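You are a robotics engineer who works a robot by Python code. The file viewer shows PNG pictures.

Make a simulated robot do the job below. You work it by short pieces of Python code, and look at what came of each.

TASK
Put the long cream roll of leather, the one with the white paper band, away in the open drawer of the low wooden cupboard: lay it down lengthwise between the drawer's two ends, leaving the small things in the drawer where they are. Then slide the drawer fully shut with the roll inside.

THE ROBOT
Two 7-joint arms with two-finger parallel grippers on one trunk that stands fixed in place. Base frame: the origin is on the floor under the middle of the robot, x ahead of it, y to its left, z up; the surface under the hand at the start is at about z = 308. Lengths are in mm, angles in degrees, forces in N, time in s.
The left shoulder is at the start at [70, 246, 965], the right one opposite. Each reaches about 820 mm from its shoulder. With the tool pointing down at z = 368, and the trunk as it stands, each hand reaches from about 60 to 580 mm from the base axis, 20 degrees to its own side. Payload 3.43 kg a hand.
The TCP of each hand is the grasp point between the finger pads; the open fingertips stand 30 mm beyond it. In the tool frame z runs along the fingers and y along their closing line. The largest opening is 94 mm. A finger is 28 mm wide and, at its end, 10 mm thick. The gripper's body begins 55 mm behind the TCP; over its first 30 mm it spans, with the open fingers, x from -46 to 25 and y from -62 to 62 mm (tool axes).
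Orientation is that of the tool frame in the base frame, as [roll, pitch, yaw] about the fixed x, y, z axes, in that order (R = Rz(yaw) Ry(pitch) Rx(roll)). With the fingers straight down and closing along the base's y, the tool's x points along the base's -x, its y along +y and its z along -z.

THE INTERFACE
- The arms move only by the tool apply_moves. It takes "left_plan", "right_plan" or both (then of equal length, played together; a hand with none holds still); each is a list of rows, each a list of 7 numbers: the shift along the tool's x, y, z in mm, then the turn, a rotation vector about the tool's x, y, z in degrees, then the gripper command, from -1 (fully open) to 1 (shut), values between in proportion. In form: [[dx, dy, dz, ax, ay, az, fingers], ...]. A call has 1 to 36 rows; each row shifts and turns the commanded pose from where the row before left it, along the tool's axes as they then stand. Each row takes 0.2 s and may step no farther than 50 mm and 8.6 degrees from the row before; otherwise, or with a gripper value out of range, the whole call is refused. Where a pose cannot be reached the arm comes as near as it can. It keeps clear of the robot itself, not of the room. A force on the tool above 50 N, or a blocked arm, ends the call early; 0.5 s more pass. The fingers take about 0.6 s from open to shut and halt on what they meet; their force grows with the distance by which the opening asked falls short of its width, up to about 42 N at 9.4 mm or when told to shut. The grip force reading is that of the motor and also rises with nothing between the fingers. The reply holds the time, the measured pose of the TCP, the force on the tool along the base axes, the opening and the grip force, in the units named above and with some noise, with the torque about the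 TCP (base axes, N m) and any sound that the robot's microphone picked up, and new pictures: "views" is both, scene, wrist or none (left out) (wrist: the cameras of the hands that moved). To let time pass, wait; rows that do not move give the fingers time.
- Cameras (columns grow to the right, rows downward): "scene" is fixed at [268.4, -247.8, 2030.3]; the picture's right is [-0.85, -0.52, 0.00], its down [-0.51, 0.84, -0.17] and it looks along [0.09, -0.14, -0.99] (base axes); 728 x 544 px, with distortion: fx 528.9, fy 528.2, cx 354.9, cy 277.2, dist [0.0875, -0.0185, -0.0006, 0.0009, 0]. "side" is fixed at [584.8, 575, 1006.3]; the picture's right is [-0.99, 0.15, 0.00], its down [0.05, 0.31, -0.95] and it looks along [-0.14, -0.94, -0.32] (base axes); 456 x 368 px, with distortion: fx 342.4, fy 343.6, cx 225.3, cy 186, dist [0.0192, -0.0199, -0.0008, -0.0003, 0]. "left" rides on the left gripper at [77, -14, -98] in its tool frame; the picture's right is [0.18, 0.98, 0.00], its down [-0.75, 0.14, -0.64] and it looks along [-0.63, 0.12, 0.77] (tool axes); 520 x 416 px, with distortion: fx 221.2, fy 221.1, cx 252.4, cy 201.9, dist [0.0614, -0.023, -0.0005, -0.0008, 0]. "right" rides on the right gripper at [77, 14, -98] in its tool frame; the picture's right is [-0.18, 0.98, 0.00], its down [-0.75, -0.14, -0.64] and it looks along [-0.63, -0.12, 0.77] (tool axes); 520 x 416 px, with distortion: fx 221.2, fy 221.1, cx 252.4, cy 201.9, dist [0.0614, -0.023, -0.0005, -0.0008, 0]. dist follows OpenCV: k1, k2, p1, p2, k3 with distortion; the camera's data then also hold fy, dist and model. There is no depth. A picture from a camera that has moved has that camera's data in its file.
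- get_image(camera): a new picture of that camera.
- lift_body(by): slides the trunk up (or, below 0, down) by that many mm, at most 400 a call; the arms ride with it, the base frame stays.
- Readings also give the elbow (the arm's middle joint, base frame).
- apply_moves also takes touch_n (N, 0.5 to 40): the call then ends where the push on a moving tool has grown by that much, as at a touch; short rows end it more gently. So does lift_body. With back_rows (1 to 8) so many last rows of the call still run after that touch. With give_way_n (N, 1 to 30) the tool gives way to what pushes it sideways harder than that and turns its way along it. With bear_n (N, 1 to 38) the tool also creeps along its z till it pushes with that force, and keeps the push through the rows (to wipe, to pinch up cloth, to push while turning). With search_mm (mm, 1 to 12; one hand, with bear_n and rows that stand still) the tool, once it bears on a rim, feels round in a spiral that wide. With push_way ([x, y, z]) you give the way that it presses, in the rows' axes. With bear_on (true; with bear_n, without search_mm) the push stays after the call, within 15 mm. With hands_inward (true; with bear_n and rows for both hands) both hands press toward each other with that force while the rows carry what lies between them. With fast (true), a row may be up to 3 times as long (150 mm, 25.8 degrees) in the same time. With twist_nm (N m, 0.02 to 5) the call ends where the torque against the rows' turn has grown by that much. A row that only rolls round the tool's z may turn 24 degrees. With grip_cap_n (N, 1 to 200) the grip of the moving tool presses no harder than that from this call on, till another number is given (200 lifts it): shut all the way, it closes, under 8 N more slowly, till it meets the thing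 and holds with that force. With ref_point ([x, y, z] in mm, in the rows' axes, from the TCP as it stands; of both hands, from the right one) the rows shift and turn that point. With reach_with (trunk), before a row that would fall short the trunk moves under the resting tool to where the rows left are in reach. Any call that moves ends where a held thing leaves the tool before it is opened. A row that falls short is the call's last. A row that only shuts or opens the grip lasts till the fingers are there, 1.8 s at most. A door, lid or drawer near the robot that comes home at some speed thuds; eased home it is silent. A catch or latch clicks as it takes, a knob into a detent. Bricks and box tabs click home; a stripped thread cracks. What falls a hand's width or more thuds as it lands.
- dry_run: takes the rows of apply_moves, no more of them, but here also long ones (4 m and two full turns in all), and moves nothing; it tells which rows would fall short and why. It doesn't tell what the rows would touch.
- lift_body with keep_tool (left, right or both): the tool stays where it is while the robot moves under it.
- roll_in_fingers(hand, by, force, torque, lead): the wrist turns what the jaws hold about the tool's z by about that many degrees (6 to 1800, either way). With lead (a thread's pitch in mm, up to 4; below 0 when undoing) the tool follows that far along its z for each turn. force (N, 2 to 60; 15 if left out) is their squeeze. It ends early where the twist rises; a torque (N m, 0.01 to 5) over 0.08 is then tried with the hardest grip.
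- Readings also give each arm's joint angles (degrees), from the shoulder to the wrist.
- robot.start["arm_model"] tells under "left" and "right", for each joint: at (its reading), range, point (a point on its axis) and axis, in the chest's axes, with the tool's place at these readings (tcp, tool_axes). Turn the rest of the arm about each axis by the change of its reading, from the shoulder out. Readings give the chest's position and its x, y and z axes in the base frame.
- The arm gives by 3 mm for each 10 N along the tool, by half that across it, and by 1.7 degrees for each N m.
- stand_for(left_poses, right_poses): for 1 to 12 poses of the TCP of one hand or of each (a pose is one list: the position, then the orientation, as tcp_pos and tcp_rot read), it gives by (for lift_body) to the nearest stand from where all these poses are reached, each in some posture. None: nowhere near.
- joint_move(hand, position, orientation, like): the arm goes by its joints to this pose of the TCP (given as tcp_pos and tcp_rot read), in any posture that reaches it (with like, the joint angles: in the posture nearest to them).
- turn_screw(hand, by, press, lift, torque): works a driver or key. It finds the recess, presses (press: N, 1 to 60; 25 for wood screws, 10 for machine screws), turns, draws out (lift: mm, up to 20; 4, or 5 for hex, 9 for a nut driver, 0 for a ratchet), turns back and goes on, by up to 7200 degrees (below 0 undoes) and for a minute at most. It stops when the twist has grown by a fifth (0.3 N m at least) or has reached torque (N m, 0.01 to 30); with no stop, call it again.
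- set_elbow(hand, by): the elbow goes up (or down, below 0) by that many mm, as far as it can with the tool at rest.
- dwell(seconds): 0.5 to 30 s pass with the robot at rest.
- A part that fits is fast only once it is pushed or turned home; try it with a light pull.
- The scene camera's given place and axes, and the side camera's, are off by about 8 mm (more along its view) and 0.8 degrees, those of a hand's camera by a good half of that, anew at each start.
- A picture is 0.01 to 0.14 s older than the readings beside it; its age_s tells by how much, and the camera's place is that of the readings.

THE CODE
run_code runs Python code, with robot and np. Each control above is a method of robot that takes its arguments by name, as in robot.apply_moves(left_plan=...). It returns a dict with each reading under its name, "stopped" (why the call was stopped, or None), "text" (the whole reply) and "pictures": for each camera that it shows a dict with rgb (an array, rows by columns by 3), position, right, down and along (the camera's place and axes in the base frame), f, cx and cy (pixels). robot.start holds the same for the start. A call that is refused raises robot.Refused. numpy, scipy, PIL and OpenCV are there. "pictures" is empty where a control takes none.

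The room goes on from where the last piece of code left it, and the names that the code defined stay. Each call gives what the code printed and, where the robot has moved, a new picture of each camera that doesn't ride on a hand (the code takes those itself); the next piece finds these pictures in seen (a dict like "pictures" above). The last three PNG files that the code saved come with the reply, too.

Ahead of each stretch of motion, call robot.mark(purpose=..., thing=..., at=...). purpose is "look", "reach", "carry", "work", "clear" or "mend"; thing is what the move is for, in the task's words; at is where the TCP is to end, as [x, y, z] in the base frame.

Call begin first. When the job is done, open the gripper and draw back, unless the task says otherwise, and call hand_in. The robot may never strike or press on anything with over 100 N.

Request:
begin()

```text
The code runs in /workdir/runs/start0.
t: 0.0
left_tcp_pos: [420.4, -52.0, 1055.3]
left_tcp_rot: [179.9, 0.1, -179.9]
left_contact_force: [0.5, -0.5, 0.2]
left_ft_torque: [0.03, 0.01, -0.02]
left_width: 93.8
left_gripper_force: 0.1
left_joint angles: [136.7, 4.6, 79.3, 72.4, 93.7, 122.5, -155.3]
left_elbow: [273.4, 239.0, 1173.7]
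right_tcp_pos: [383.8, -444.7, 1038.3]
right_tcp_rot: [-180.0, -0.1, 180.0]
right_contact_force: [-0.7, 0.3, -0.9]
right_ft_torque: [-0.01, 0.01, -0.01]
right_width: 94.1
right_gripper_force: 0.0
right_joint angles: [169.6, -11.2, -44.4, 98.3, 45.6, -98.7, -15.3]
right_elbow: [143.3, -210.4, 1245.5]
trunk travel left (down, up): [-545.0, 295.0]
chest position: [0.0, 0.7, 965.1]
chest axes: [[1.0, 0.0, -0.0001], [0.0, 1.0, 0.0001], [0.0001, -0.0001, 1.0]]
at 0 s; pictures: scene, side
```

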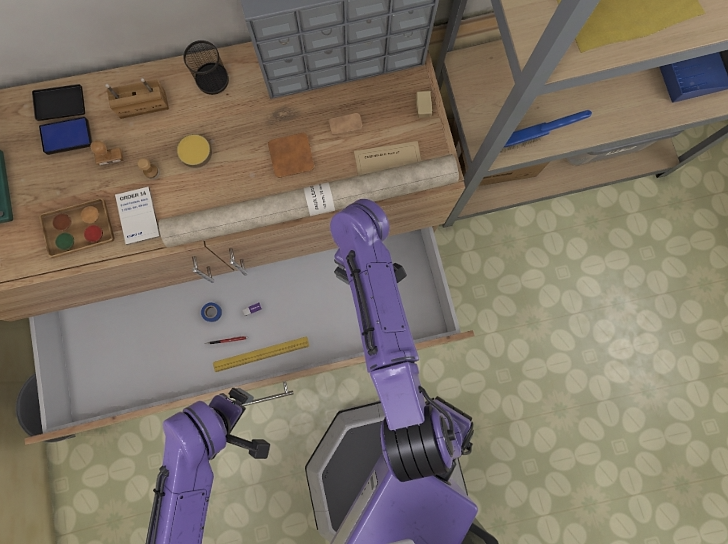

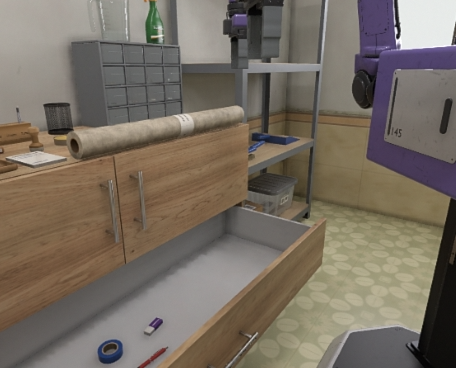

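```python
import cv2, json
from PIL import Image
s=robot.start
print([k for k in s.keys()])
print(s['arm_model'])
pics={}
for c in ['scene','side','left','right']:
    r=robot.get_image(camera=c)
    p=r['pictures'][c]; pics[c]=p
    print(c,{k:v for k,v in p.items() if k!='rgb'})
def save(p,name,sc=2,crop=None):
    im=Image.fromarray(p['rgb'] if isinstance(p,dict) else p)
    if crop: im=im.crop(crop)
    im=im.resize((int(im.width*sc),int(im.height*sc)),Image.BICUBIC); im.save(name)
save(pics['scene'],'scene0.png');save(pics['left'],'left0.png');save(pics['right'],'right0.png');
import os;print(os.getcwd())
```

```text
['stopped', 'text', 't', 'left_tcp_pos', 'left_tcp_rot', 'left_contact_force', 'left_ft_torque', 'left_width', 'left_gripper_force', 'left_joint angles', 'left_elbow', 'right_tcp_pos', 'right_tcp_rot', 'right_contact_force', 'right_ft_torque', 'right_width', 'right_gripper_force', 'right_joint angles', 'right_elbow', 'trunk travel left (down, up)', 'chest position', 'chest axes', 'pictures', 'arm_model']
{'left': {'at': [136.68, 4.58, 79.32, 72.37, 93.74, 122.46, -155.31], 'range': [[-66.0, 170.0], [-23.0, 147.0], [-147.0, 147.0], [2.0, 144.0], [-164.0, 164.0], [-164.0, 164.0], [-172.0, 172.0]], 'point': [[69.9, 177.2, 0.1], [69.9, 246.4, 0.0], [129.3, 253.3, 63.0], [273.5, 240.5, 208.0], [332.5, 154.2, 245.5], [420.5, -52.6, 280.3], [420.6, -52.6, 225.3]], 'axis': [[0.0, -1.0, 0.0001], [-0.7276, 0.0001, 0.686], [-0.6838, -0.08, -0.7253], [0.7049, 0.1846, -0.6849], [-0.3869, 0.9093, -0.1531], [0.36, 0.7875, 0.5003], [-0.0012, 0.0004, 1.0]], 'slides': [False, False, False, False, False, False, False], 'tcp': [420.7, -52.7, 90.3], 'tool_axes': [[-1.0, -0.0013, -0.0012], [-0.0013, 1.0, -0.0004], [0.0012, -0.0004, -1.0]]}, 'right': {'at': [169.6, -11.17, -44.36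, 98.35, 45.61, -98.73, -15.28], 'range': [[-66.0, 170.0], [-23.0, 147.0], [-147.0, 147.0], [2.0, 144.0], [-164.0, 164.0], [-164.0, 164.0], [-172.0, 172.0]], 'point': [[69.9, -176.9, 0.1], [69.9, -246.2, 0.1], [85.3, -229.3, 83.9], [142.7, -210.4, 279.6], [225.3, -283.3, 293.4], [383.2, -444.1, 262.5], [383.3, -444.1, 207.5]], 'axis': [[0.0, -1.0, 0.0001], [0.9836, 0.0, -0.1804], [0.177, 0.1938, 0.965], [0.6627, 0.7014, -0.2624], [0.6942, -0.7068, -0.1359], [-0.228, -0.8354, -0.5001], [0.0005, -0.0002, -1.0]], 'slides': [False, False, False, False, False, False, False], 'tcp': [383.3, -444.1, 72.5], 'tool_axes': [[-1.0, 0.0, -0.0005], [0.0, 1.0, -0.0002], [0.0005, -0.0002, -1.0]]}}
scene {'position': array([ 268.4, -247.8, 2030.3]), 'right': array([-0.8542, -0.5199,  0.    ]), 'down': array([-0.5126,  0.8421, -0.1677]), 'along': array([ 0.0872, -0.1432, -0.9858]), 'f': 528.9, 'cx': 354.9, 'cy': 277.2, 'fy': 528.2, 'dist': array([ 0.0875, -0.0185, -0.0006,  0.0009,  0.    ]), 'model': 'radial', 'age_s': 0.031}
side {'position': array([ 584.8,  575. , 1006.3]), 'right': array([-0.9885,  0.1509,  0.    ]), 'down': array([ 0.0479,  0.3136, -0.9484]), 'along': array([-0.1431, -0.9375, -0.3172]), 'f': 342.4, 'cx': 225.3, 'cy': 186.0, 'fy': 343.6, 'dist': array([ 0.0192, -0.0199, -0.0008, -0.0003,  0.    ]), 'model': 'radial', 'age_s': 0.051}
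left {'position': array([ 343. ,  -66.6, 1153.4]), 'right': array([-1.857e-01,  9.826e-01,  3.000e-04]), 'down': array([0.7528, 0.1422, 0.6427]), 'along': array([ 0.6315,  0.1196, -0.7661]), 'f': 221.2, 'cx': 252.4, 'cy': 201.9, 'fy': 221.1, 'dist': array([ 0.0614, -0.023 , -0.0005, -0.0008,  0.    ]), 'model': 'radial', 'age_s': 0.047}
right {'position': array([ 307.4, -429.8, 1134.3]), 'right': array([1.837e-01, 9.830e-01, 3.000e-04]), 'down': array([ 0.7533, -0.141 ,  0.6424]), 'along': array([ 0.6315, -0.1178, -0.7664]), 'f': 221.2, 'cx': 252.4, 'cy': 201.9, 'fy': 221.1, 'dist': array([ 0.0614, -0.023 , -0.0005, -0.0008,  0.    ]), 'model': 'radial', 'age_s': 0.048}
/workdir/runs/start0
at 0 s; pictures: scene0.png, left0.png, right0.png
```

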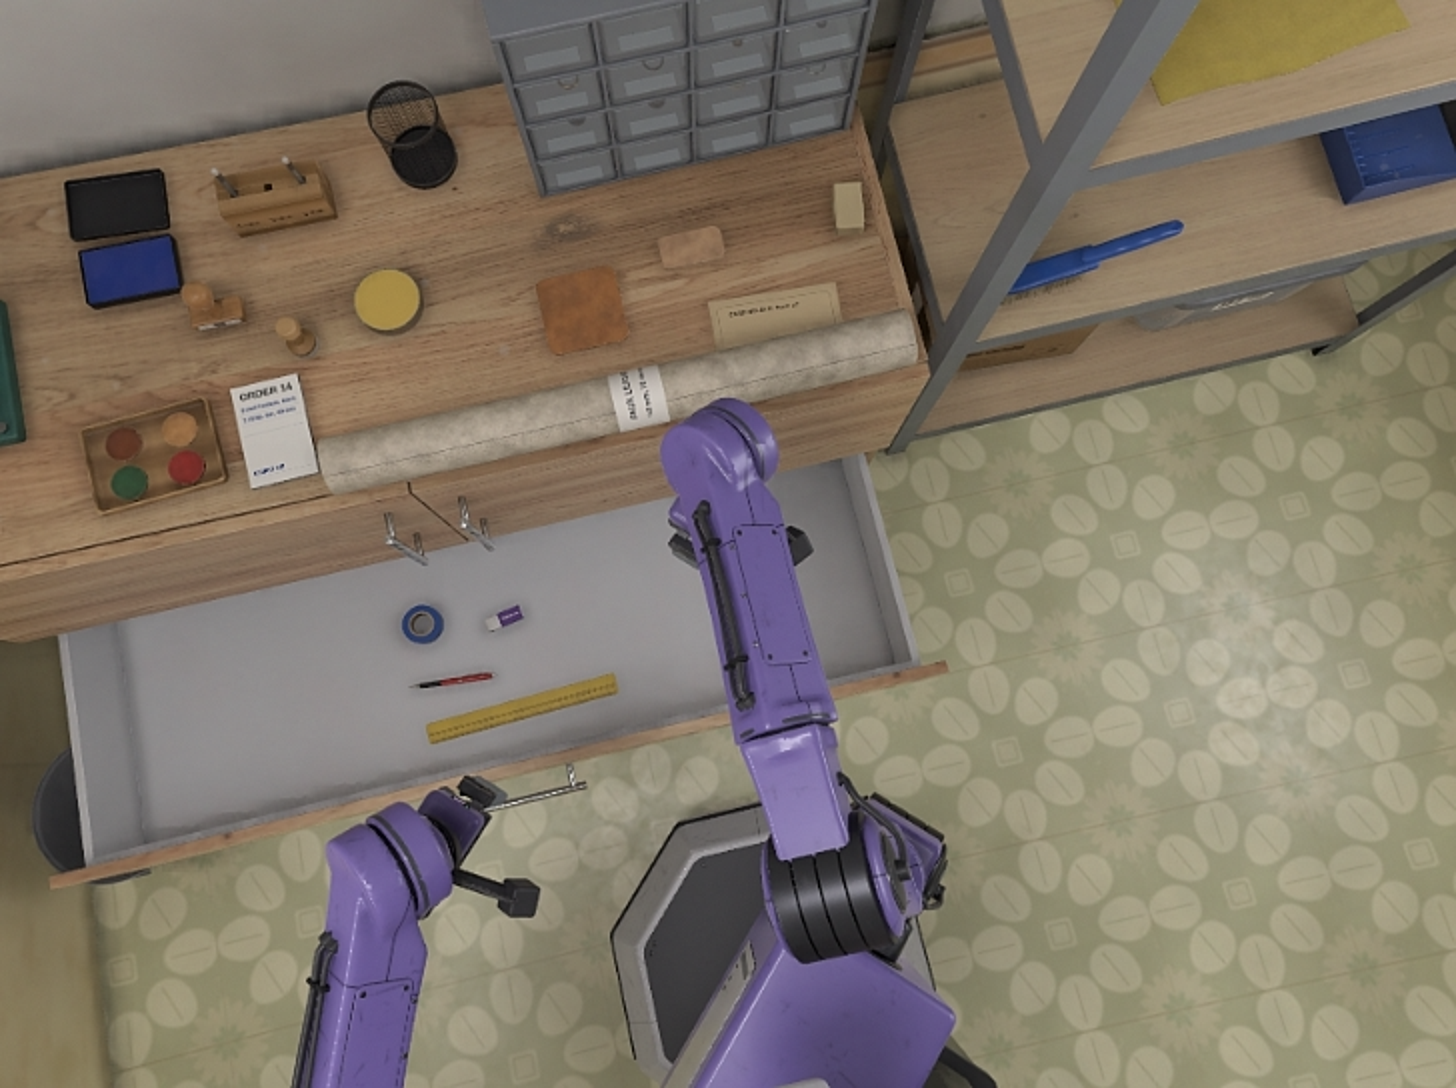

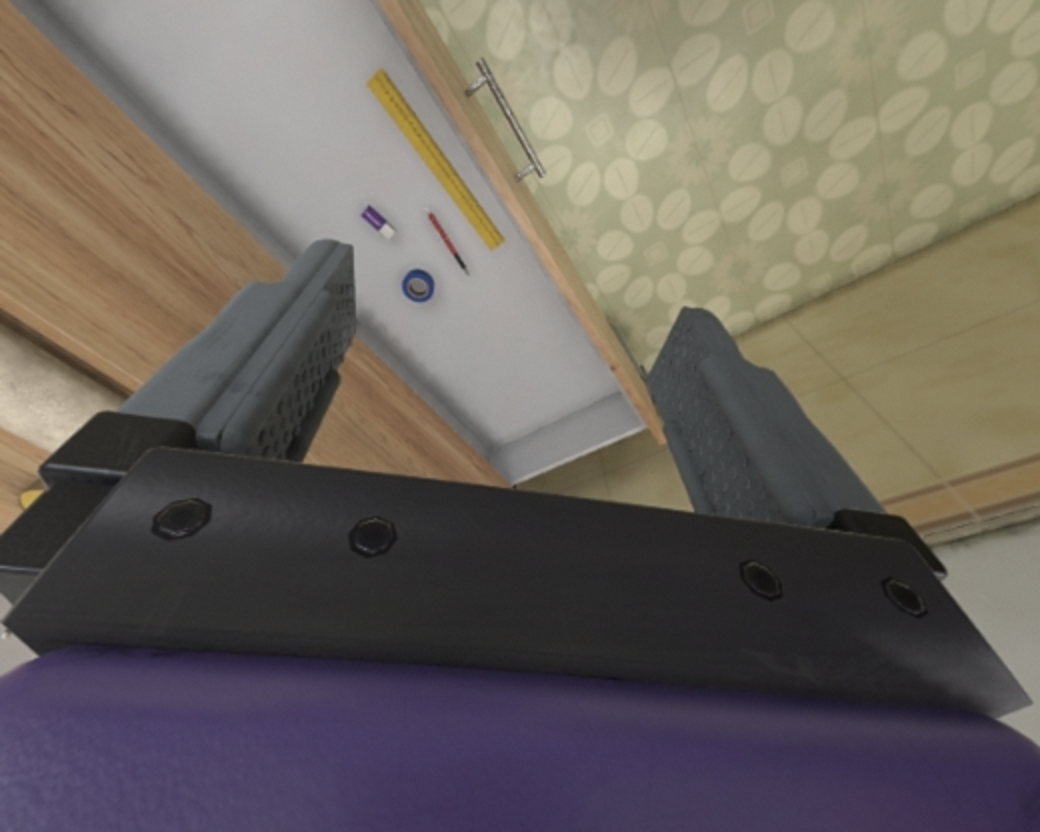

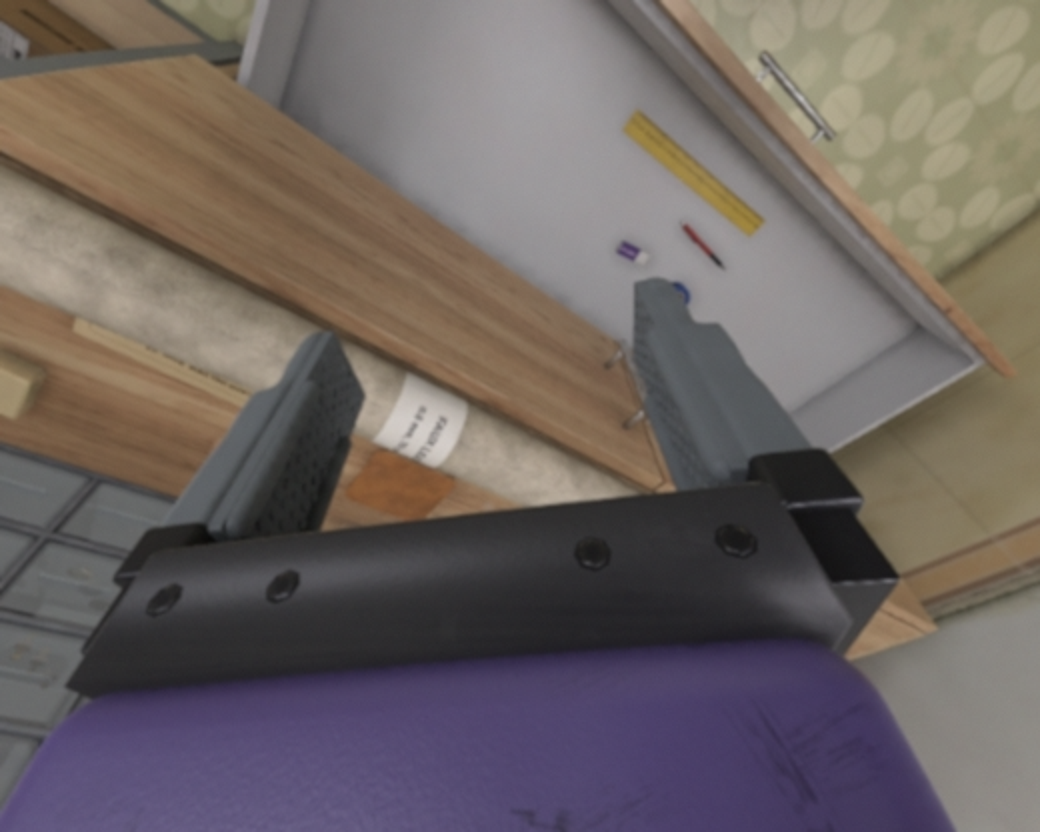

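```python
from scipy.spatial.transform import Rotation as Rot
from PIL import ImageDraw
def ray(p,u,v):
    K=np.array([[p['f'],0,p['cx']],[0,p['fy'],p['cy']],[0,0,1.]])
    x,y=cv2.undistortPoints(np.array([[[u,v]]],float),K,np.array(p['dist']))[0,0]
    d=x*np.array(p['right'])+y*np.array(p['down'])+np.array(p['along'])
    return np.array(p['position'],float),d/np.linalg.norm(d)
def atz(p,u,v,z):
    o,d=ray(p,u,v); return o+d*(z-o[2])/d[2]
def proj(p,P):
    P=np.atleast_2d(np.array(P,float))-p['position']
    C=np.stack([P@p['right'],P@p['down'],P@p['along']],1)
    K=np.array([[p['f'],0,p['cx']],[0,p['fy'],p['cy']],[0,0,1.]])
    return cv2.projectPoints(C,np.zeros(3),np.zeros(3),K,np.array(p['dist']))[0][:,0]
def tri(*obs):
    A=np.zeros((3,3));b=np.zeros(3);R=[]
    for p,u,v in obs:
        o,d=ray(p,u,v);M=np.eye(3)-np.outer(d,d);A+=M;b+=M@o;R.append((o,M))
    X=np.linalg.solve(A,b)
    return X.round(1),[round(float(np.linalg.norm(M@(X-o))),1) for o,M in R]
def grid(p,name,crop,sc,step=20):
    im=Image.fromarray(p['rgb']).crop(crop); im=im.resize((im.width*sc,im.height*sc),Image.BICUBIC)
    d=ImageDraw.Draw(im)
    for u in range((crop[0]//step+1)*step,crop[2],step):
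        x=(u-crop[0]+.5)*sc; d.line([(x,0),(x,8)],fill=(255,0,0)); d.text((x+2,8),str(u),fill=(255,0,0))
        for v in range((crop[1]//step+1)*step,crop[3],step):
            y=(v-crop[1]+.5)*sc; d.line([(x-2,y),(x+2,y)],fill=(255,0,0));d.line([(x,y-2),(x,y+2)],fill=(255,0,0))
    for v in range((crop[1]//step+1)*step,crop[3],step):
        y=(v-crop[1]+.5)*sc; d.text((2,y),str(v),fill=(255,0,0))
    im.save(name)
grid(pics['side'],'a.png',(0,60,340,368),4)
grid(pics['scene'],'b.png',(0,170,320,460),4)
grid(pics['scene'],'c.png',(260,110,520,410),4)
```

```text
at 0 s; pictures: a.png, b.png, c.png
```

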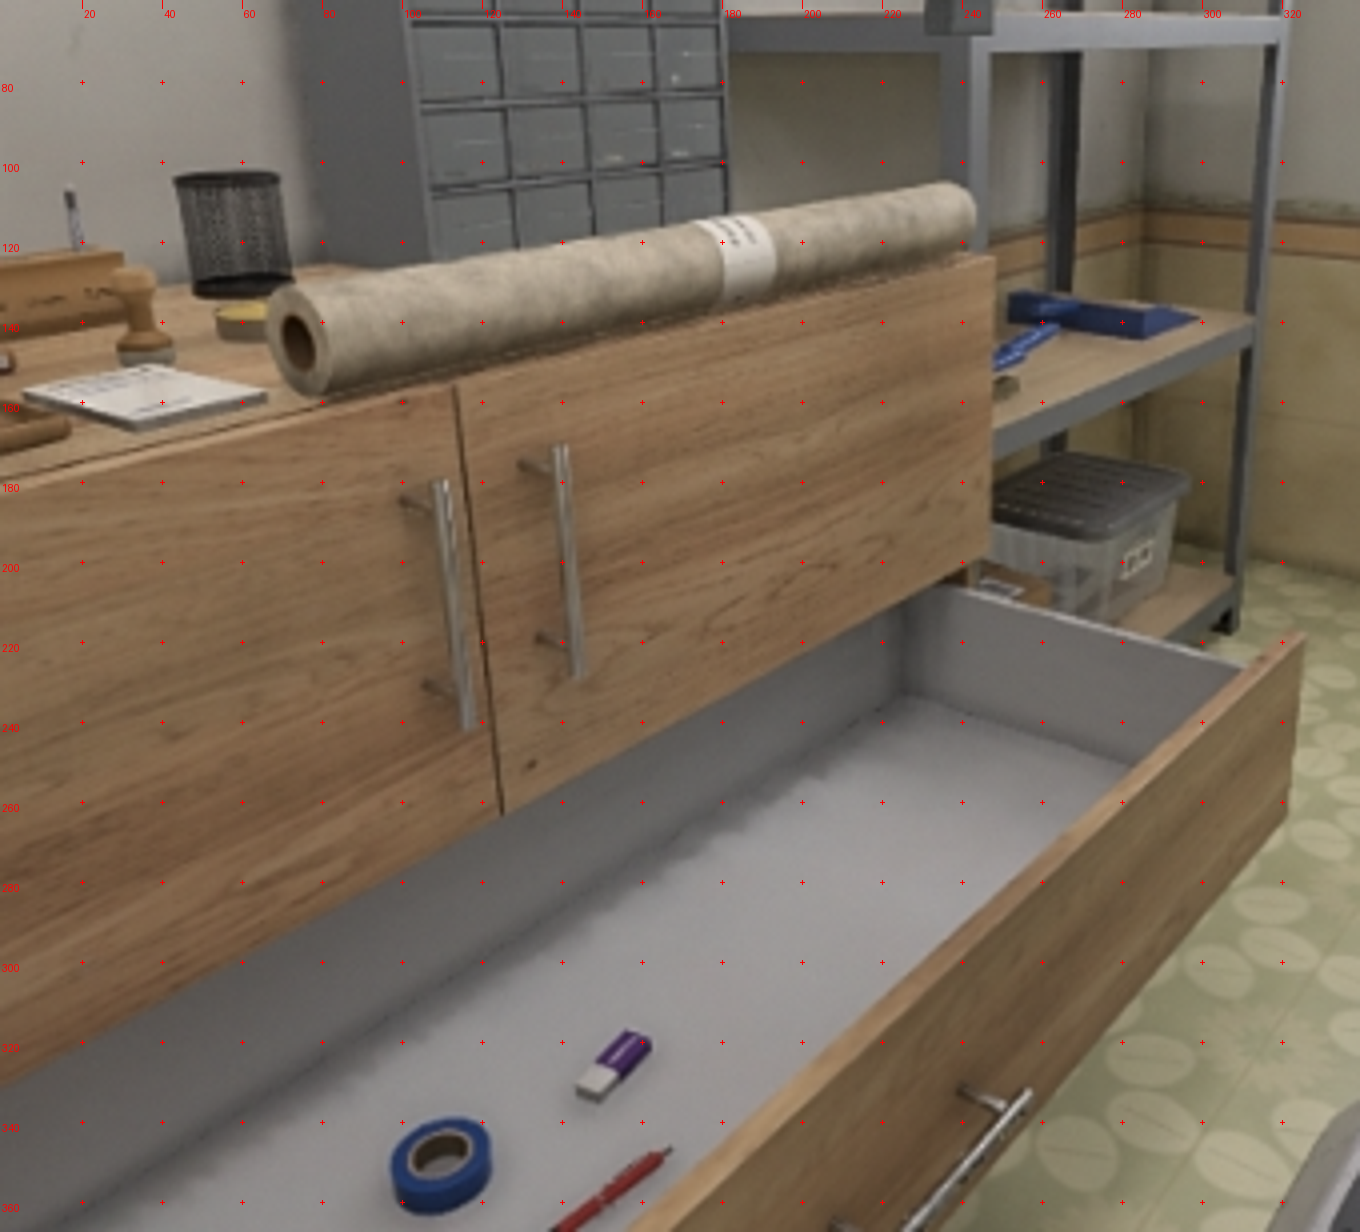

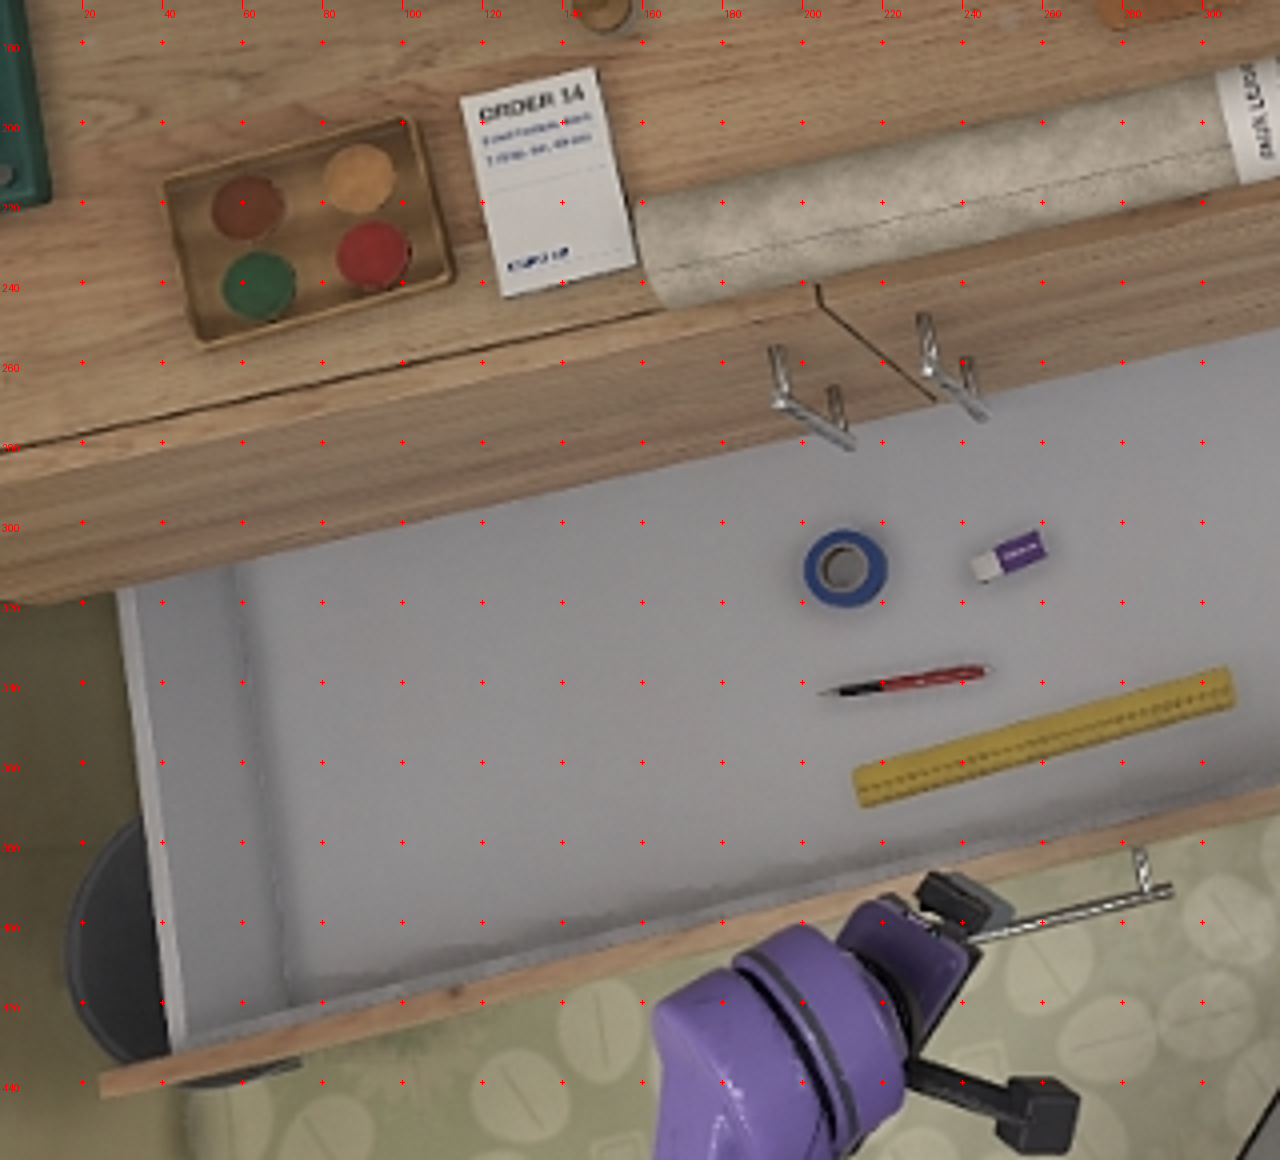

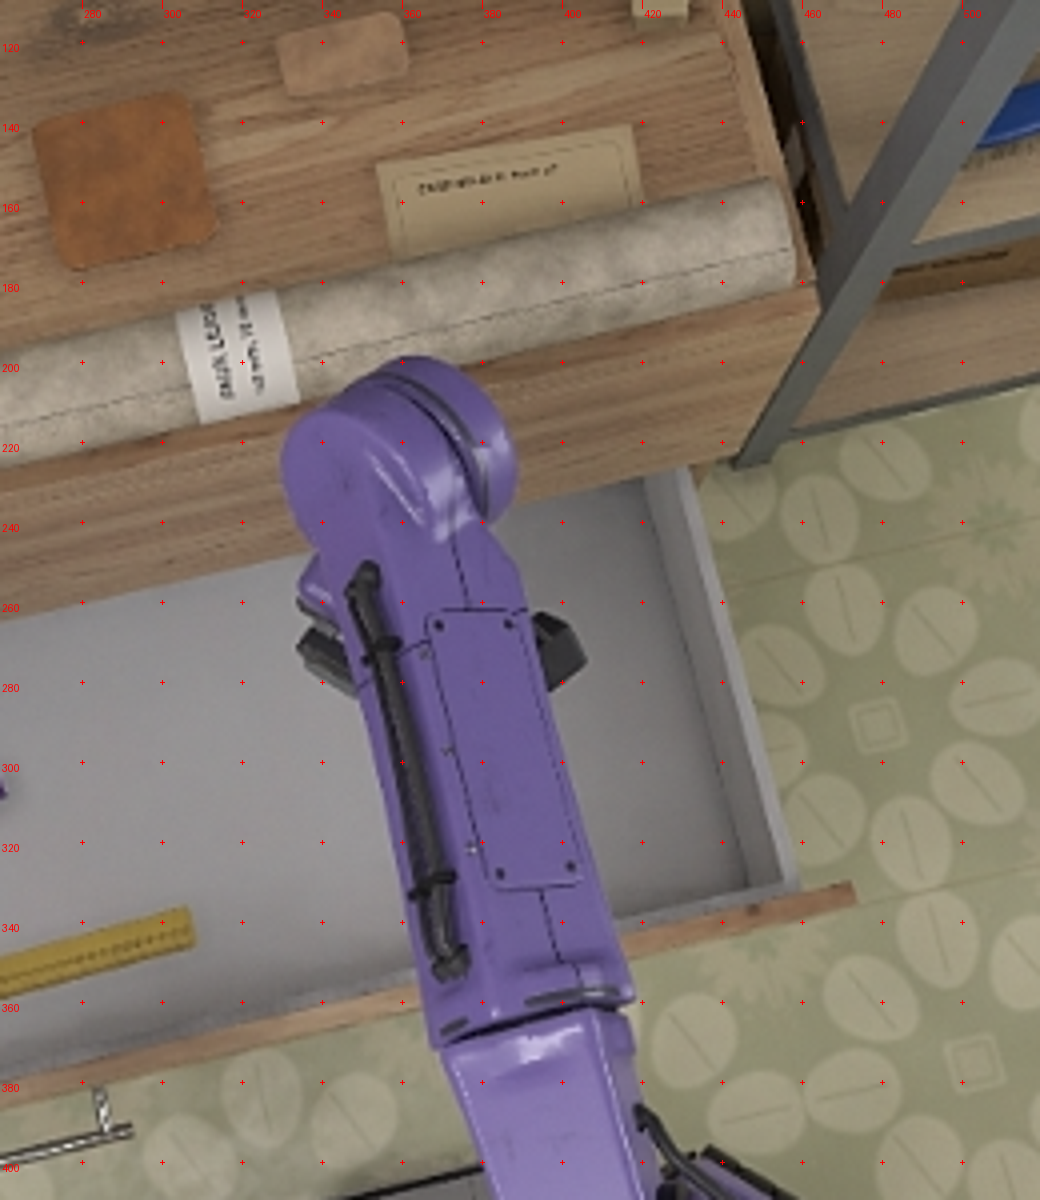

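```python
grid(pics['left'],'a.png',(100,0,380,260),5)
grid(pics['right'],'b.png',(260,0,520,260),5)
grid(pics['right'],'c.png',(0,0,280,280),5)
```

```text
at 0 s; pictures: a.png, b.png, c.png
```

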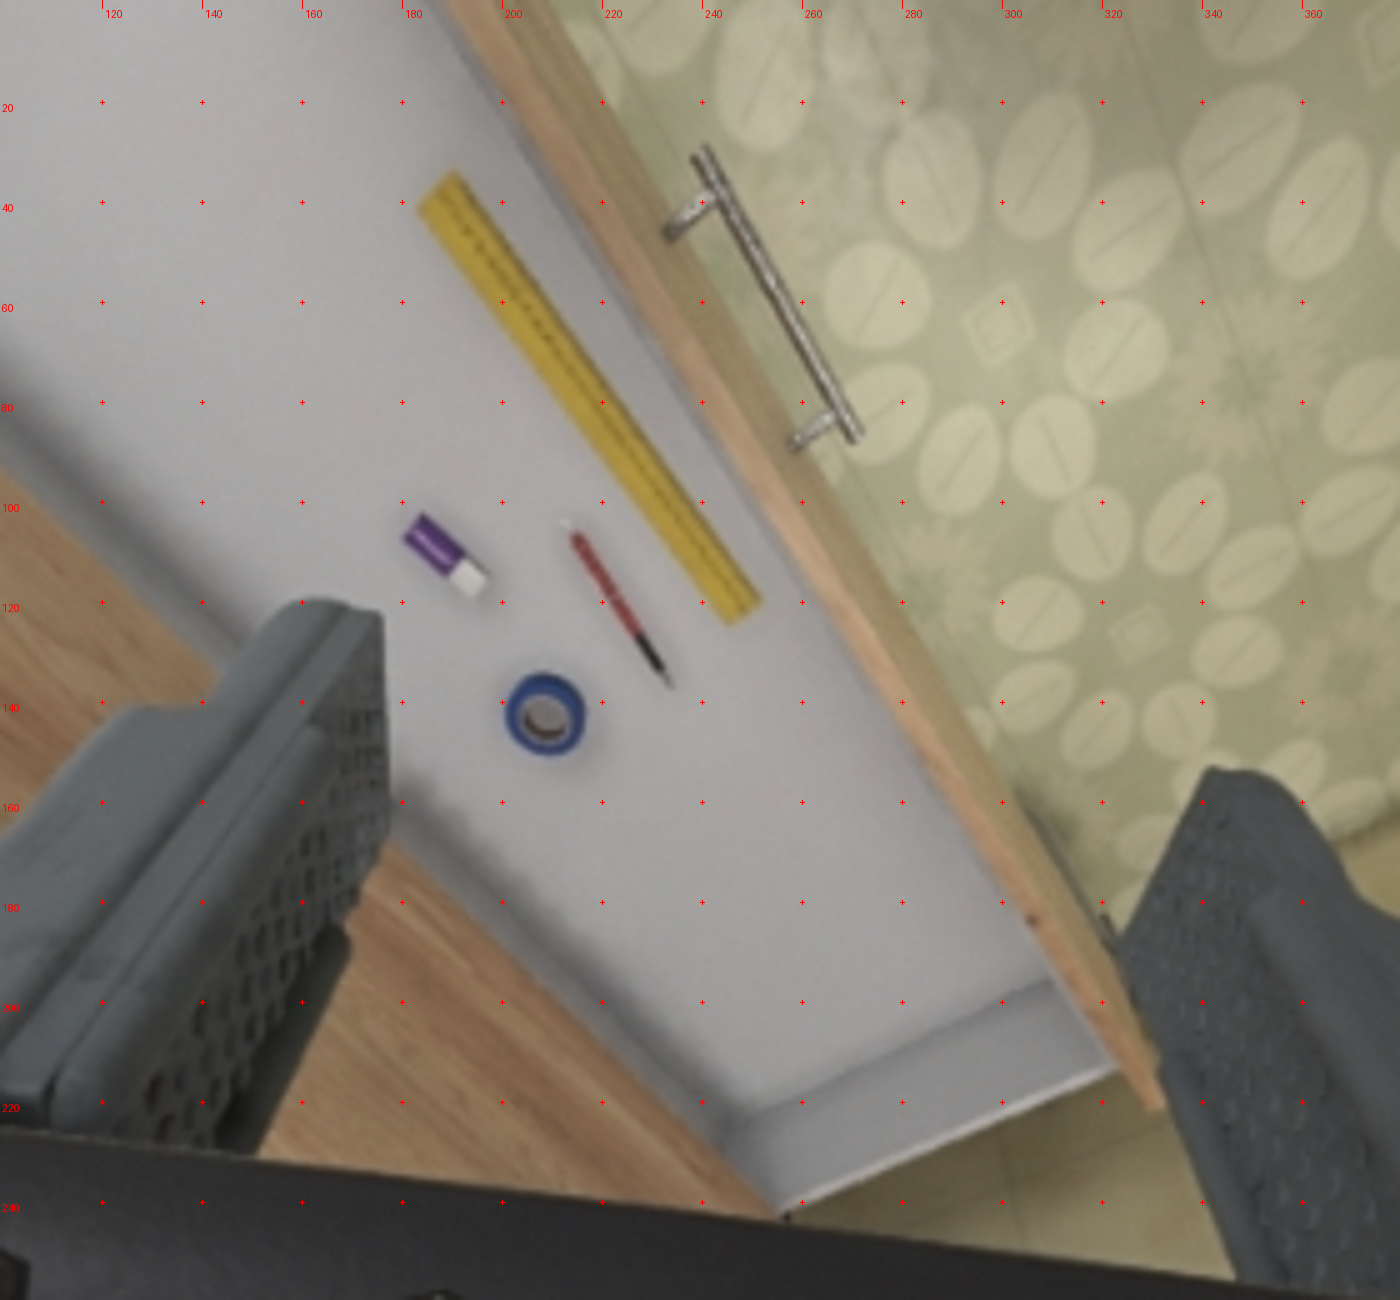

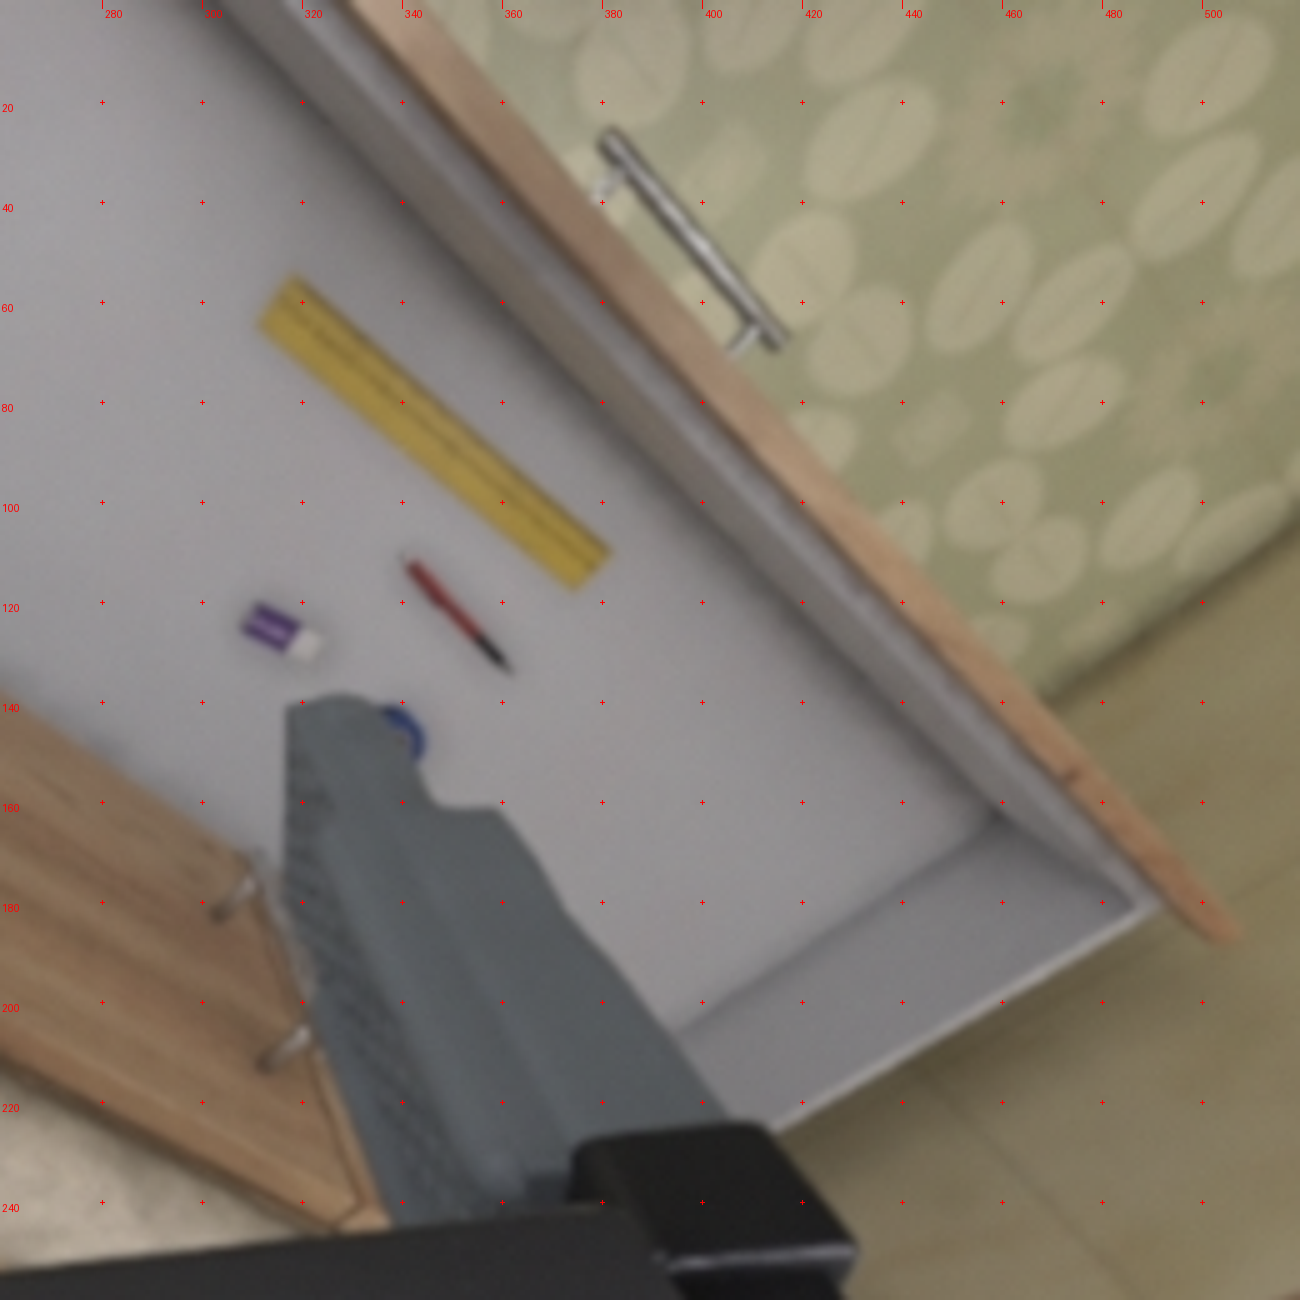

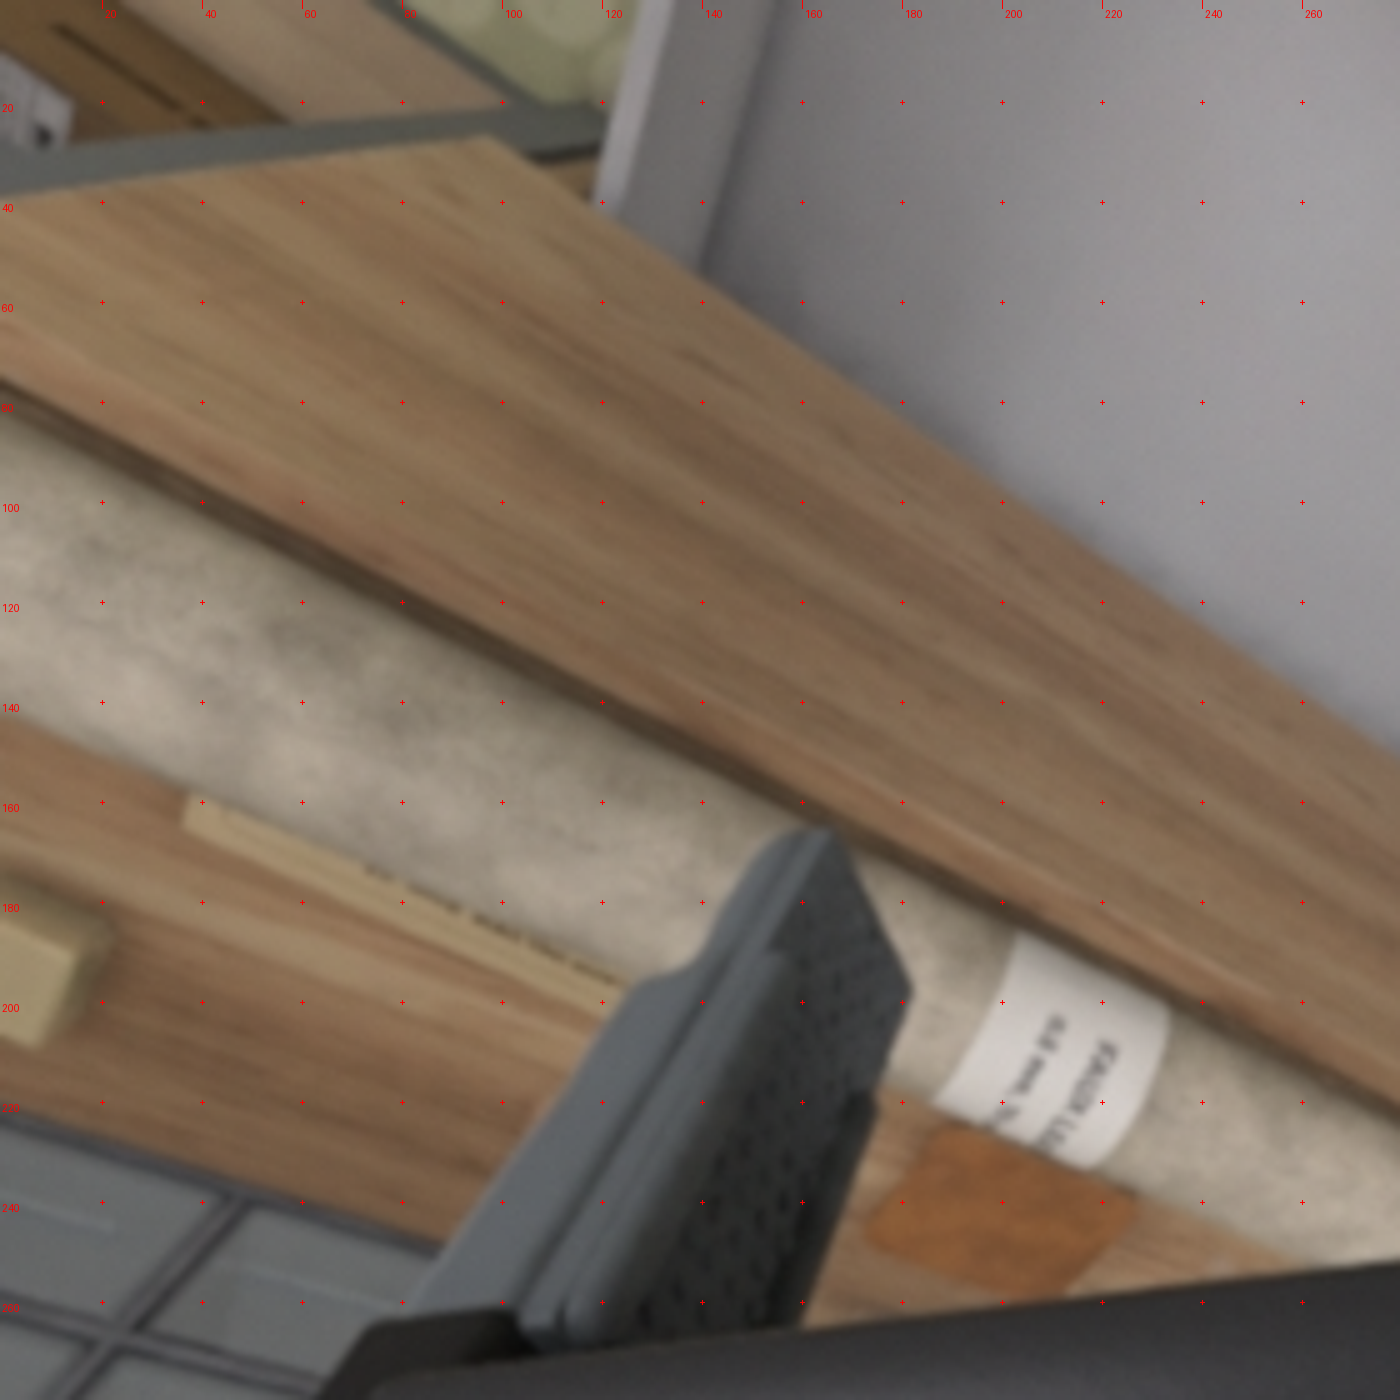

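```python
from scipy.optimize import least_squares
def Z(cam,c0,sc): return lambda X,Y:(cam,c0[0]+X/sc-.5,c0[1]+Y/sc-.5)
sb=Z('scene',(0,170),4);scc=Z('scene',(260,110),4);sd=Z('side',(0,60),4);lf=Z('left',(100,0),5);rb=Z('right',(260,0),5);rc=Z('right',(0,0),5)
OBS={
'rulLB':[sb(852,770),lf(731,628),rb(576,593)],
'rulLF':[sb(862,808),lf(764,600),rb(612,551)],
'rulRB':[sb(1227,666),lf(416,207),rb(257,323)],
'rulRF':[sb(1237,704),lf(454,170),rb(294,273)],
'tape':[sb(844,568),sd(440,1153),lf(546,718)],
'eraser':[sb(1009,556),sd(614,1062),lf(446,556),rb(281,632)],
'penR':[sb(986,671),sd(665,1155),lf(574,535),rb(410,565)],
'hR':[sb(1172,890),sd(1029,1092),lf(699,150),rb(607,133)],
'hL':[lf(856,438),rb(782,346)],
'frRo':[scc(857,902),sd(1306,636)],
'frLi':[sb(98,1074),lf(1148,1113),rb(1220,946)],
'frLo':[sb(102,1098),rb(1243,936)],
'knot':[sb(457,992),lf(1032,918),rb(1071,775)],
'gapT':[sb(820,304),sd(455,386),rb(360,1205)],
'gapB':[sb(937,402),sd(503,815)],
'doorRB':[sd(990,556),rc(490,136)],
'doorRT':[sd(994,257),scc(819,306)],
'dhLT':[sb(780,403),sd(441,482)],'dhLB':[sb(853,446),sd(468,730)],
'dhRT':[sb(928,371),sd(561,446)],'dhRB':[sb(987,417),sd(577,680)],
'postRT':[sb(923,315),sd(522,463),rb(263,1067)],
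'postRB':[sb(967,358),sd(539,637),rb(217,915)],
'inLFtop':[sb(186,1040),rb(1135,906)],
'inLFbot':[sb(291,1000),rb(1000,815)],
}
def adj(p,x):
    q=dict(p);R=Rot.from_rotvec(np.radians(x[3:6])).as_matrix()
    q['position']=np.array(p['position'])+x[:3]
    for k in ['right','down','along']: q[k]=R@np.array(p[k])
    return q
cams=['scene','side','left','right']
def BA(OBS):
    names=list(OBS)
    X0=np.array([tri(*[(pics[c],u,v) for c,u,v in OBS[n]])[0] for n in names])
    def res(x):
        C={c:adj(pics[c],x[6*i:6*i+6]) for i,c in enumerate(cams)}
        r=[]
        for i,c in enumerate(cams):
            k=1 if i<2 else .55
            r+=list(x[6*i:6*i+3]/(6*k))+list(x[6*i+3:6*i+6]/(.55*k))
        X=x[24:].reshape(-1,3)
        for n,P in zip(names,X):
            for c,u,v in OBS[n]: r+=list((proj(C[c],P)[0]-[u,v])/.5)
        return np.array(r)
    so=least_squares(res,np.r_[np.zeros(24),X0.ravel()],loss='soft_l1')
    x=so.x
    C={c:adj(pics[c],x[6*i:6*i+6]) for i,c in enumerate(cams)}
    print(x[:24].reshape(4,6).round(2))
    P={}
    for n,X,x0 in zip(names,x[24:].reshape(-1,3),X0):
        P[n]=X;print(n,X.round(1),x0,[round(float(np.linalg.norm(proj(C[c],X)[0]-[u,v])),1) for c,u,v in OBS[n]])
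    return C,P,x[:24].reshape(4,6)
C,P,cx=BA(OBS)
```

```text
[[ 1.06 -3.5   7.52 -0.23 -0.1   0.2 ]
 [-2.68 -2.52 -2.31  0.04 -0.06 -0.58]
 [ 5.95 -1.15 -2.41 -0.17 -0.15 -0.04]
 [-3.7   4.72  1.27  0.45  0.08  0.23]]
rulLB [669.3 -36.2 318.6] [679.3 -29.5 282.7] [0.2, 0.2, 0.1]
rulLF [645.8 -15.  314.7] [655.9  -7.2 276.2] [0.1, 0.1, 0.1]
rulRB [ 457.3 -261.2  322. ] [ 458.8 -261.3  293.8] [0.3, 0.1, 0.2]
rulRF [ 435.2 -239.3  321.7] [ 436.3 -238.7  291.8] [0.1, 0.0, 0.0]
tape [ 761.4 -167.2  334.4] [ 760.4 -161.6  334.2] [0.1, 0.1, 0.1]
eraser [ 655.8 -244.7  324.6] [ 658.5 -246.   317. ] [0.3, 0.2, 0.1, 0.4]
penR [ 622.2 -156.2  322.1] [ 624.9 -156.9  315.1] [0.4, 0.6, 0.6, 0.6]
hR [394.7 -96.8 390.6] [395.5 -97.1 385.9] [0.3, 0.1, 0.1, 0.1]
hL [512.5  18.  392.4] [519.7  24.7 358.1] [0.4, 0.4]
frRo [  26.7 -517.9  486.1] [  34.5 -508.7  494.4] [0.0, 0.0]
frLi [949.3 374.1 483.9] [963.8 388.1 460.1] [0.2, 0.3, 0.7]
frLo [938.4 384.7 483.4] [951.3 393.5 462.8] [0.3, 0.3]
knot [776.2 209.1 484.9] [788.6 221.9 457.7] [0.1, 0.2, 0.1]
gapT [ 727.5 -314.2  799. ] [ 732.1 -314.9  796.7] [0.3, 0.5, 0.2]
gapB [ 726.3 -312.8  489.5] [ 728.  -304.1  492.7] [0.5, 0.5]
doorRB [ 270.7 -764.8  488.2] [ 278.6 -777.7  486.3] [0.0, 0.0]
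doorRT [ 273.  -765.4  804.4] [ 279.4 -754.5  808.2] [0.1, 0.1]
dhLT [ 730.3 -251.8  754.4] [ 732.4 -244.   755.8] [0.1, 0.1]
dhLB [ 730.9 -253.   587.5] [ 732.7 -244.9  590. ] [0.1, 0.1]
dhRT [ 664.4 -315.5  755.9] [ 666.9 -307.6  757.5] [0.0, 0.0]
dhRB [ 665.3 -318.1  586.3] [ 667.7 -309.9  589.2] [0.5, 0.6]
postRT [ 693.1 -344.6  736.8] [ 697.6 -345.5  734.6] [0.1, 0.2, 0.1]
postRB [ 692.2 -344.   609.3] [ 696.7 -345.3  606.4] [0.1, 0.3, 0.3]
inLFtop [930.9 341.3 444.2] [943.9 349.6 422.9] [0.3, 0.4]
inLFbot [927.6 323.7 329.5] [944.3 338.1 292.2] [0.8, 1.9]
at 0 s; pictures: none, as the robot has not moved
```

```python
th=np.radians(44.75);A=np.array([np.cos(th),np.sin(th),0]);N=np.array([-np.sin(th),np.cos(th),0]);UP=np.array([0,0,1.])
O=np.array([727,-313.5,0.])
def cf(X): X=np.array(X)-O; return np.array([X@A,X@N,X[2]]).round(1)
def W(a,n,z): return O+a*A+n*N+z*UP
for n in P: print(n,cf(P[n]))
print('base',cf([0,0,0]),'Lsh',cf([70,246,965]),'Rsh',cf([70,-246,965]),'L',cf(s['left_tcp_pos']),'R',cf(s['right_tcp_pos']))
# roll silhouette
sil=[sb(700,188),sb(900,143),sb(1200,77),sb(700,305),sb(900,260),sb(1200,193),scc(300,285),scc(700,194),scc(740,300),scc(550,343),
 sd(350,276),sd(600,237),sd(900,189),sd(400,374),sd(650,321),sd(900,266),
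 rc(100,755),rc(400,888),rc(1000,1133),rc(1250,1243),rc(100,465),rc(500,673),rc(1100,972),rc(1350,1100)]
def rres(x):
    p0=W(0,x[0],x[1]);p1=W(-600,x[2],x[3]);e=(p1-p0)/np.linalg.norm(p1-p0);r=[]
    for c,u,v in sil:
        o,d=ray(C[c],u,v);m=np.cross(d,e);m/=np.linalg.norm(m);r.append(abs((o-p0)@m)-x[4])
    return r
so=least_squares(rres,[-40,835,-40,835,32]);print(so.x.round(1),np.round(so.fun,1))
rx=so.x
for nm,ob in dict(L=sb(640,250),R=scc(790,235),bL=scc(188,365),bR=scc(291,345)).items():
    print(nm,cf(atz(C[ob[0]],ob[1],ob[2],rx[1]+rx[4])))
o,d=ray(C['side'],*sd(298,340)[1:]); t=((W(0,rx[0],0)-o)@N)/(d@N); print(cf(o+t*d))
for nm,ob,z in [('card',scc(377,163),805),('card',scc(632,124),805),('card',scc(394,260),805),('pad',sb(636,263),812),('pad',sb(596,67),812),('leath',scc(217,238),805),('leath',scc(70,270),805),
 ('inRtop',scc(783,880),445),('inRtop2',scc(672,472),445),('inLtop',sb(133,590),445),('inRbot',scc(750,880),315),('inRbot2',scc(643,480),315),('backRbot',sd(905,690),315),('backbot',sd(200,1135),315),('backLbot',lf(748,1122),315),('post',scc(770,458),0),('post',scc(735,470),0)]:
    print(nm,cf(atz(C[ob[0]],ob[1],ob[2],z)))
```

```text
rulLB [154.3 237.6 318.6]
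rulLF [152.5 269.1 314.7]
rulRB [-154.8  227.   322. ]
rulRF [-155.   258.1  321.7]
tape [127.4  79.7 334.4]
eraser [ -2.1  98.9 324.6]
penR [ 36.3 185.5 322.1]
hR [-83.5 387.8 390.6]
hL [ 81.  386.4 392.4]
frRo [-641.2  347.8  486.1]
frLi [641.9 331.8 483.9]
frLo [641.7 347.1 483.4]
knot [402.9 336.6 484.9]
gapT [-1.00e-01 -9.00e-01  7.99e+02]
gapB [ -0.    1.  489.5]
doorRB [-641.8    0.8  488.2]
doorRT [-640.6   -1.3  804.4]
dhLT [ 45.8  41.5 754.4]
dhLB [ 45.4  40.2 587.5]
dhRT [-45.9  42.7 755.9]
dhRB [-47.1  40.2 586.3]
postRT [-46.    1.8 736.8]
postRB [-46.2   2.8 609.3]
inLFtop [605.8 321.4 444.2]
inLFbot [591.1 311.3 329.5]
base [-295.6  734.5    0. ] Lsh [-72.7 859.9 965. ] Rsh [-419.1  510.5  965. ] L [ -33.6  401.6 1055.3] R [-336.1  148.4 1038.3]
[-39.5 836.9 -39.7 842.6  33.1] [-1.1 -0.5 -0.9  0.1 -0.2  0.2 -0.7 -1.4  0.6 -0.1 -0.9 -0.5  0.7 -0.7
  1.2  2.5  0.   2.   0.7  2.1  0.2 -1.4 -0.6 -1.2]
L [ 75.9 -33.1 870. ]
R [-616.2  -27.   870. ]
bL [-261.1  -31.   870. ]
bR [-321.2  -29.2  870. ]
[ 76.7 -39.5 836.3]
card [-400.7 -152.4  805. ]
card [-559.  -140.6  805. ]
card [-396.6  -89.4  805. ]
pad [ 97.3 -45.6 812. ]
pad [  99.1 -169.7  812. ]
leath [-294.6 -127.7  805. ]
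leath [-203.  -127.9  805. ]
inRtop [-601.6  319.3  445. ]
inRtop2 [-600.5   -5.3  445. ]
inLtop [602.9  -4.7 445. ]
inRbot [-601.9  309.5  315. ]
inRbot2 [-601.3  -34.5  315. ]
backRbot [-614.5  -91.5  315. ]
backbot [200.2 -82.7 315. ]
backLbot [605.  -57.9 315. ]
post [-787.4 -100.6    0. ]
post [-750.7  -96.7    0. ]
at 0 s; pictures: none, as the robot has not moved
```

```python
def ortho(p,z,ar,nr,sc=2,step=50):
    aa=np.arange(ar[1],ar[0],-1/sc);nn=np.arange(nr[0],nr[1],1/sc)
    a,n=np.meshgrid(aa,nn);X=O+a[...,None]*A+n[...,None]*N+z*UP
    uv=proj(p,X.reshape(-1,3)).reshape(a.shape+(2,)).astype(np.float32)
    im=Image.fromarray(cv2.remap(p['rgb'],uv[...,0],uv[...,1],cv2.INTER_CUBIC));d=ImageDraw.Draw(im)
    for x in range(int(np.ceil(ar[0]/step))*step,ar[1],step):
        X=(ar[1]-x)*sc;d.text((X+2,2),str(x),fill=(255,0,0))
        for y in range(int(np.ceil(nr[0]/step))*step,nr[1],step):
            Y=(y-nr[0])*sc;d.line([(X-3,Y),(X+3,Y)],fill=(255,0,0));d.line([(X,Y-3),(X,Y+3)],fill=(255,0,0));d.text((2,Y),str(y),fill=(255,0,0))
    return np.array(im)
ims=[ortho(C[c],320,(-180,200),(10,300)) for c in cams]
Image.fromarray(np.vstack([np.hstack(ims[:2]),np.hstack(ims[2:])])).save('a.png')
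Image.fromarray(ortho(C['scene'],838,(-680,140),(-180,60))).save('b.png')
```

```text
at 0 s; pictures: a.png, b.png
```

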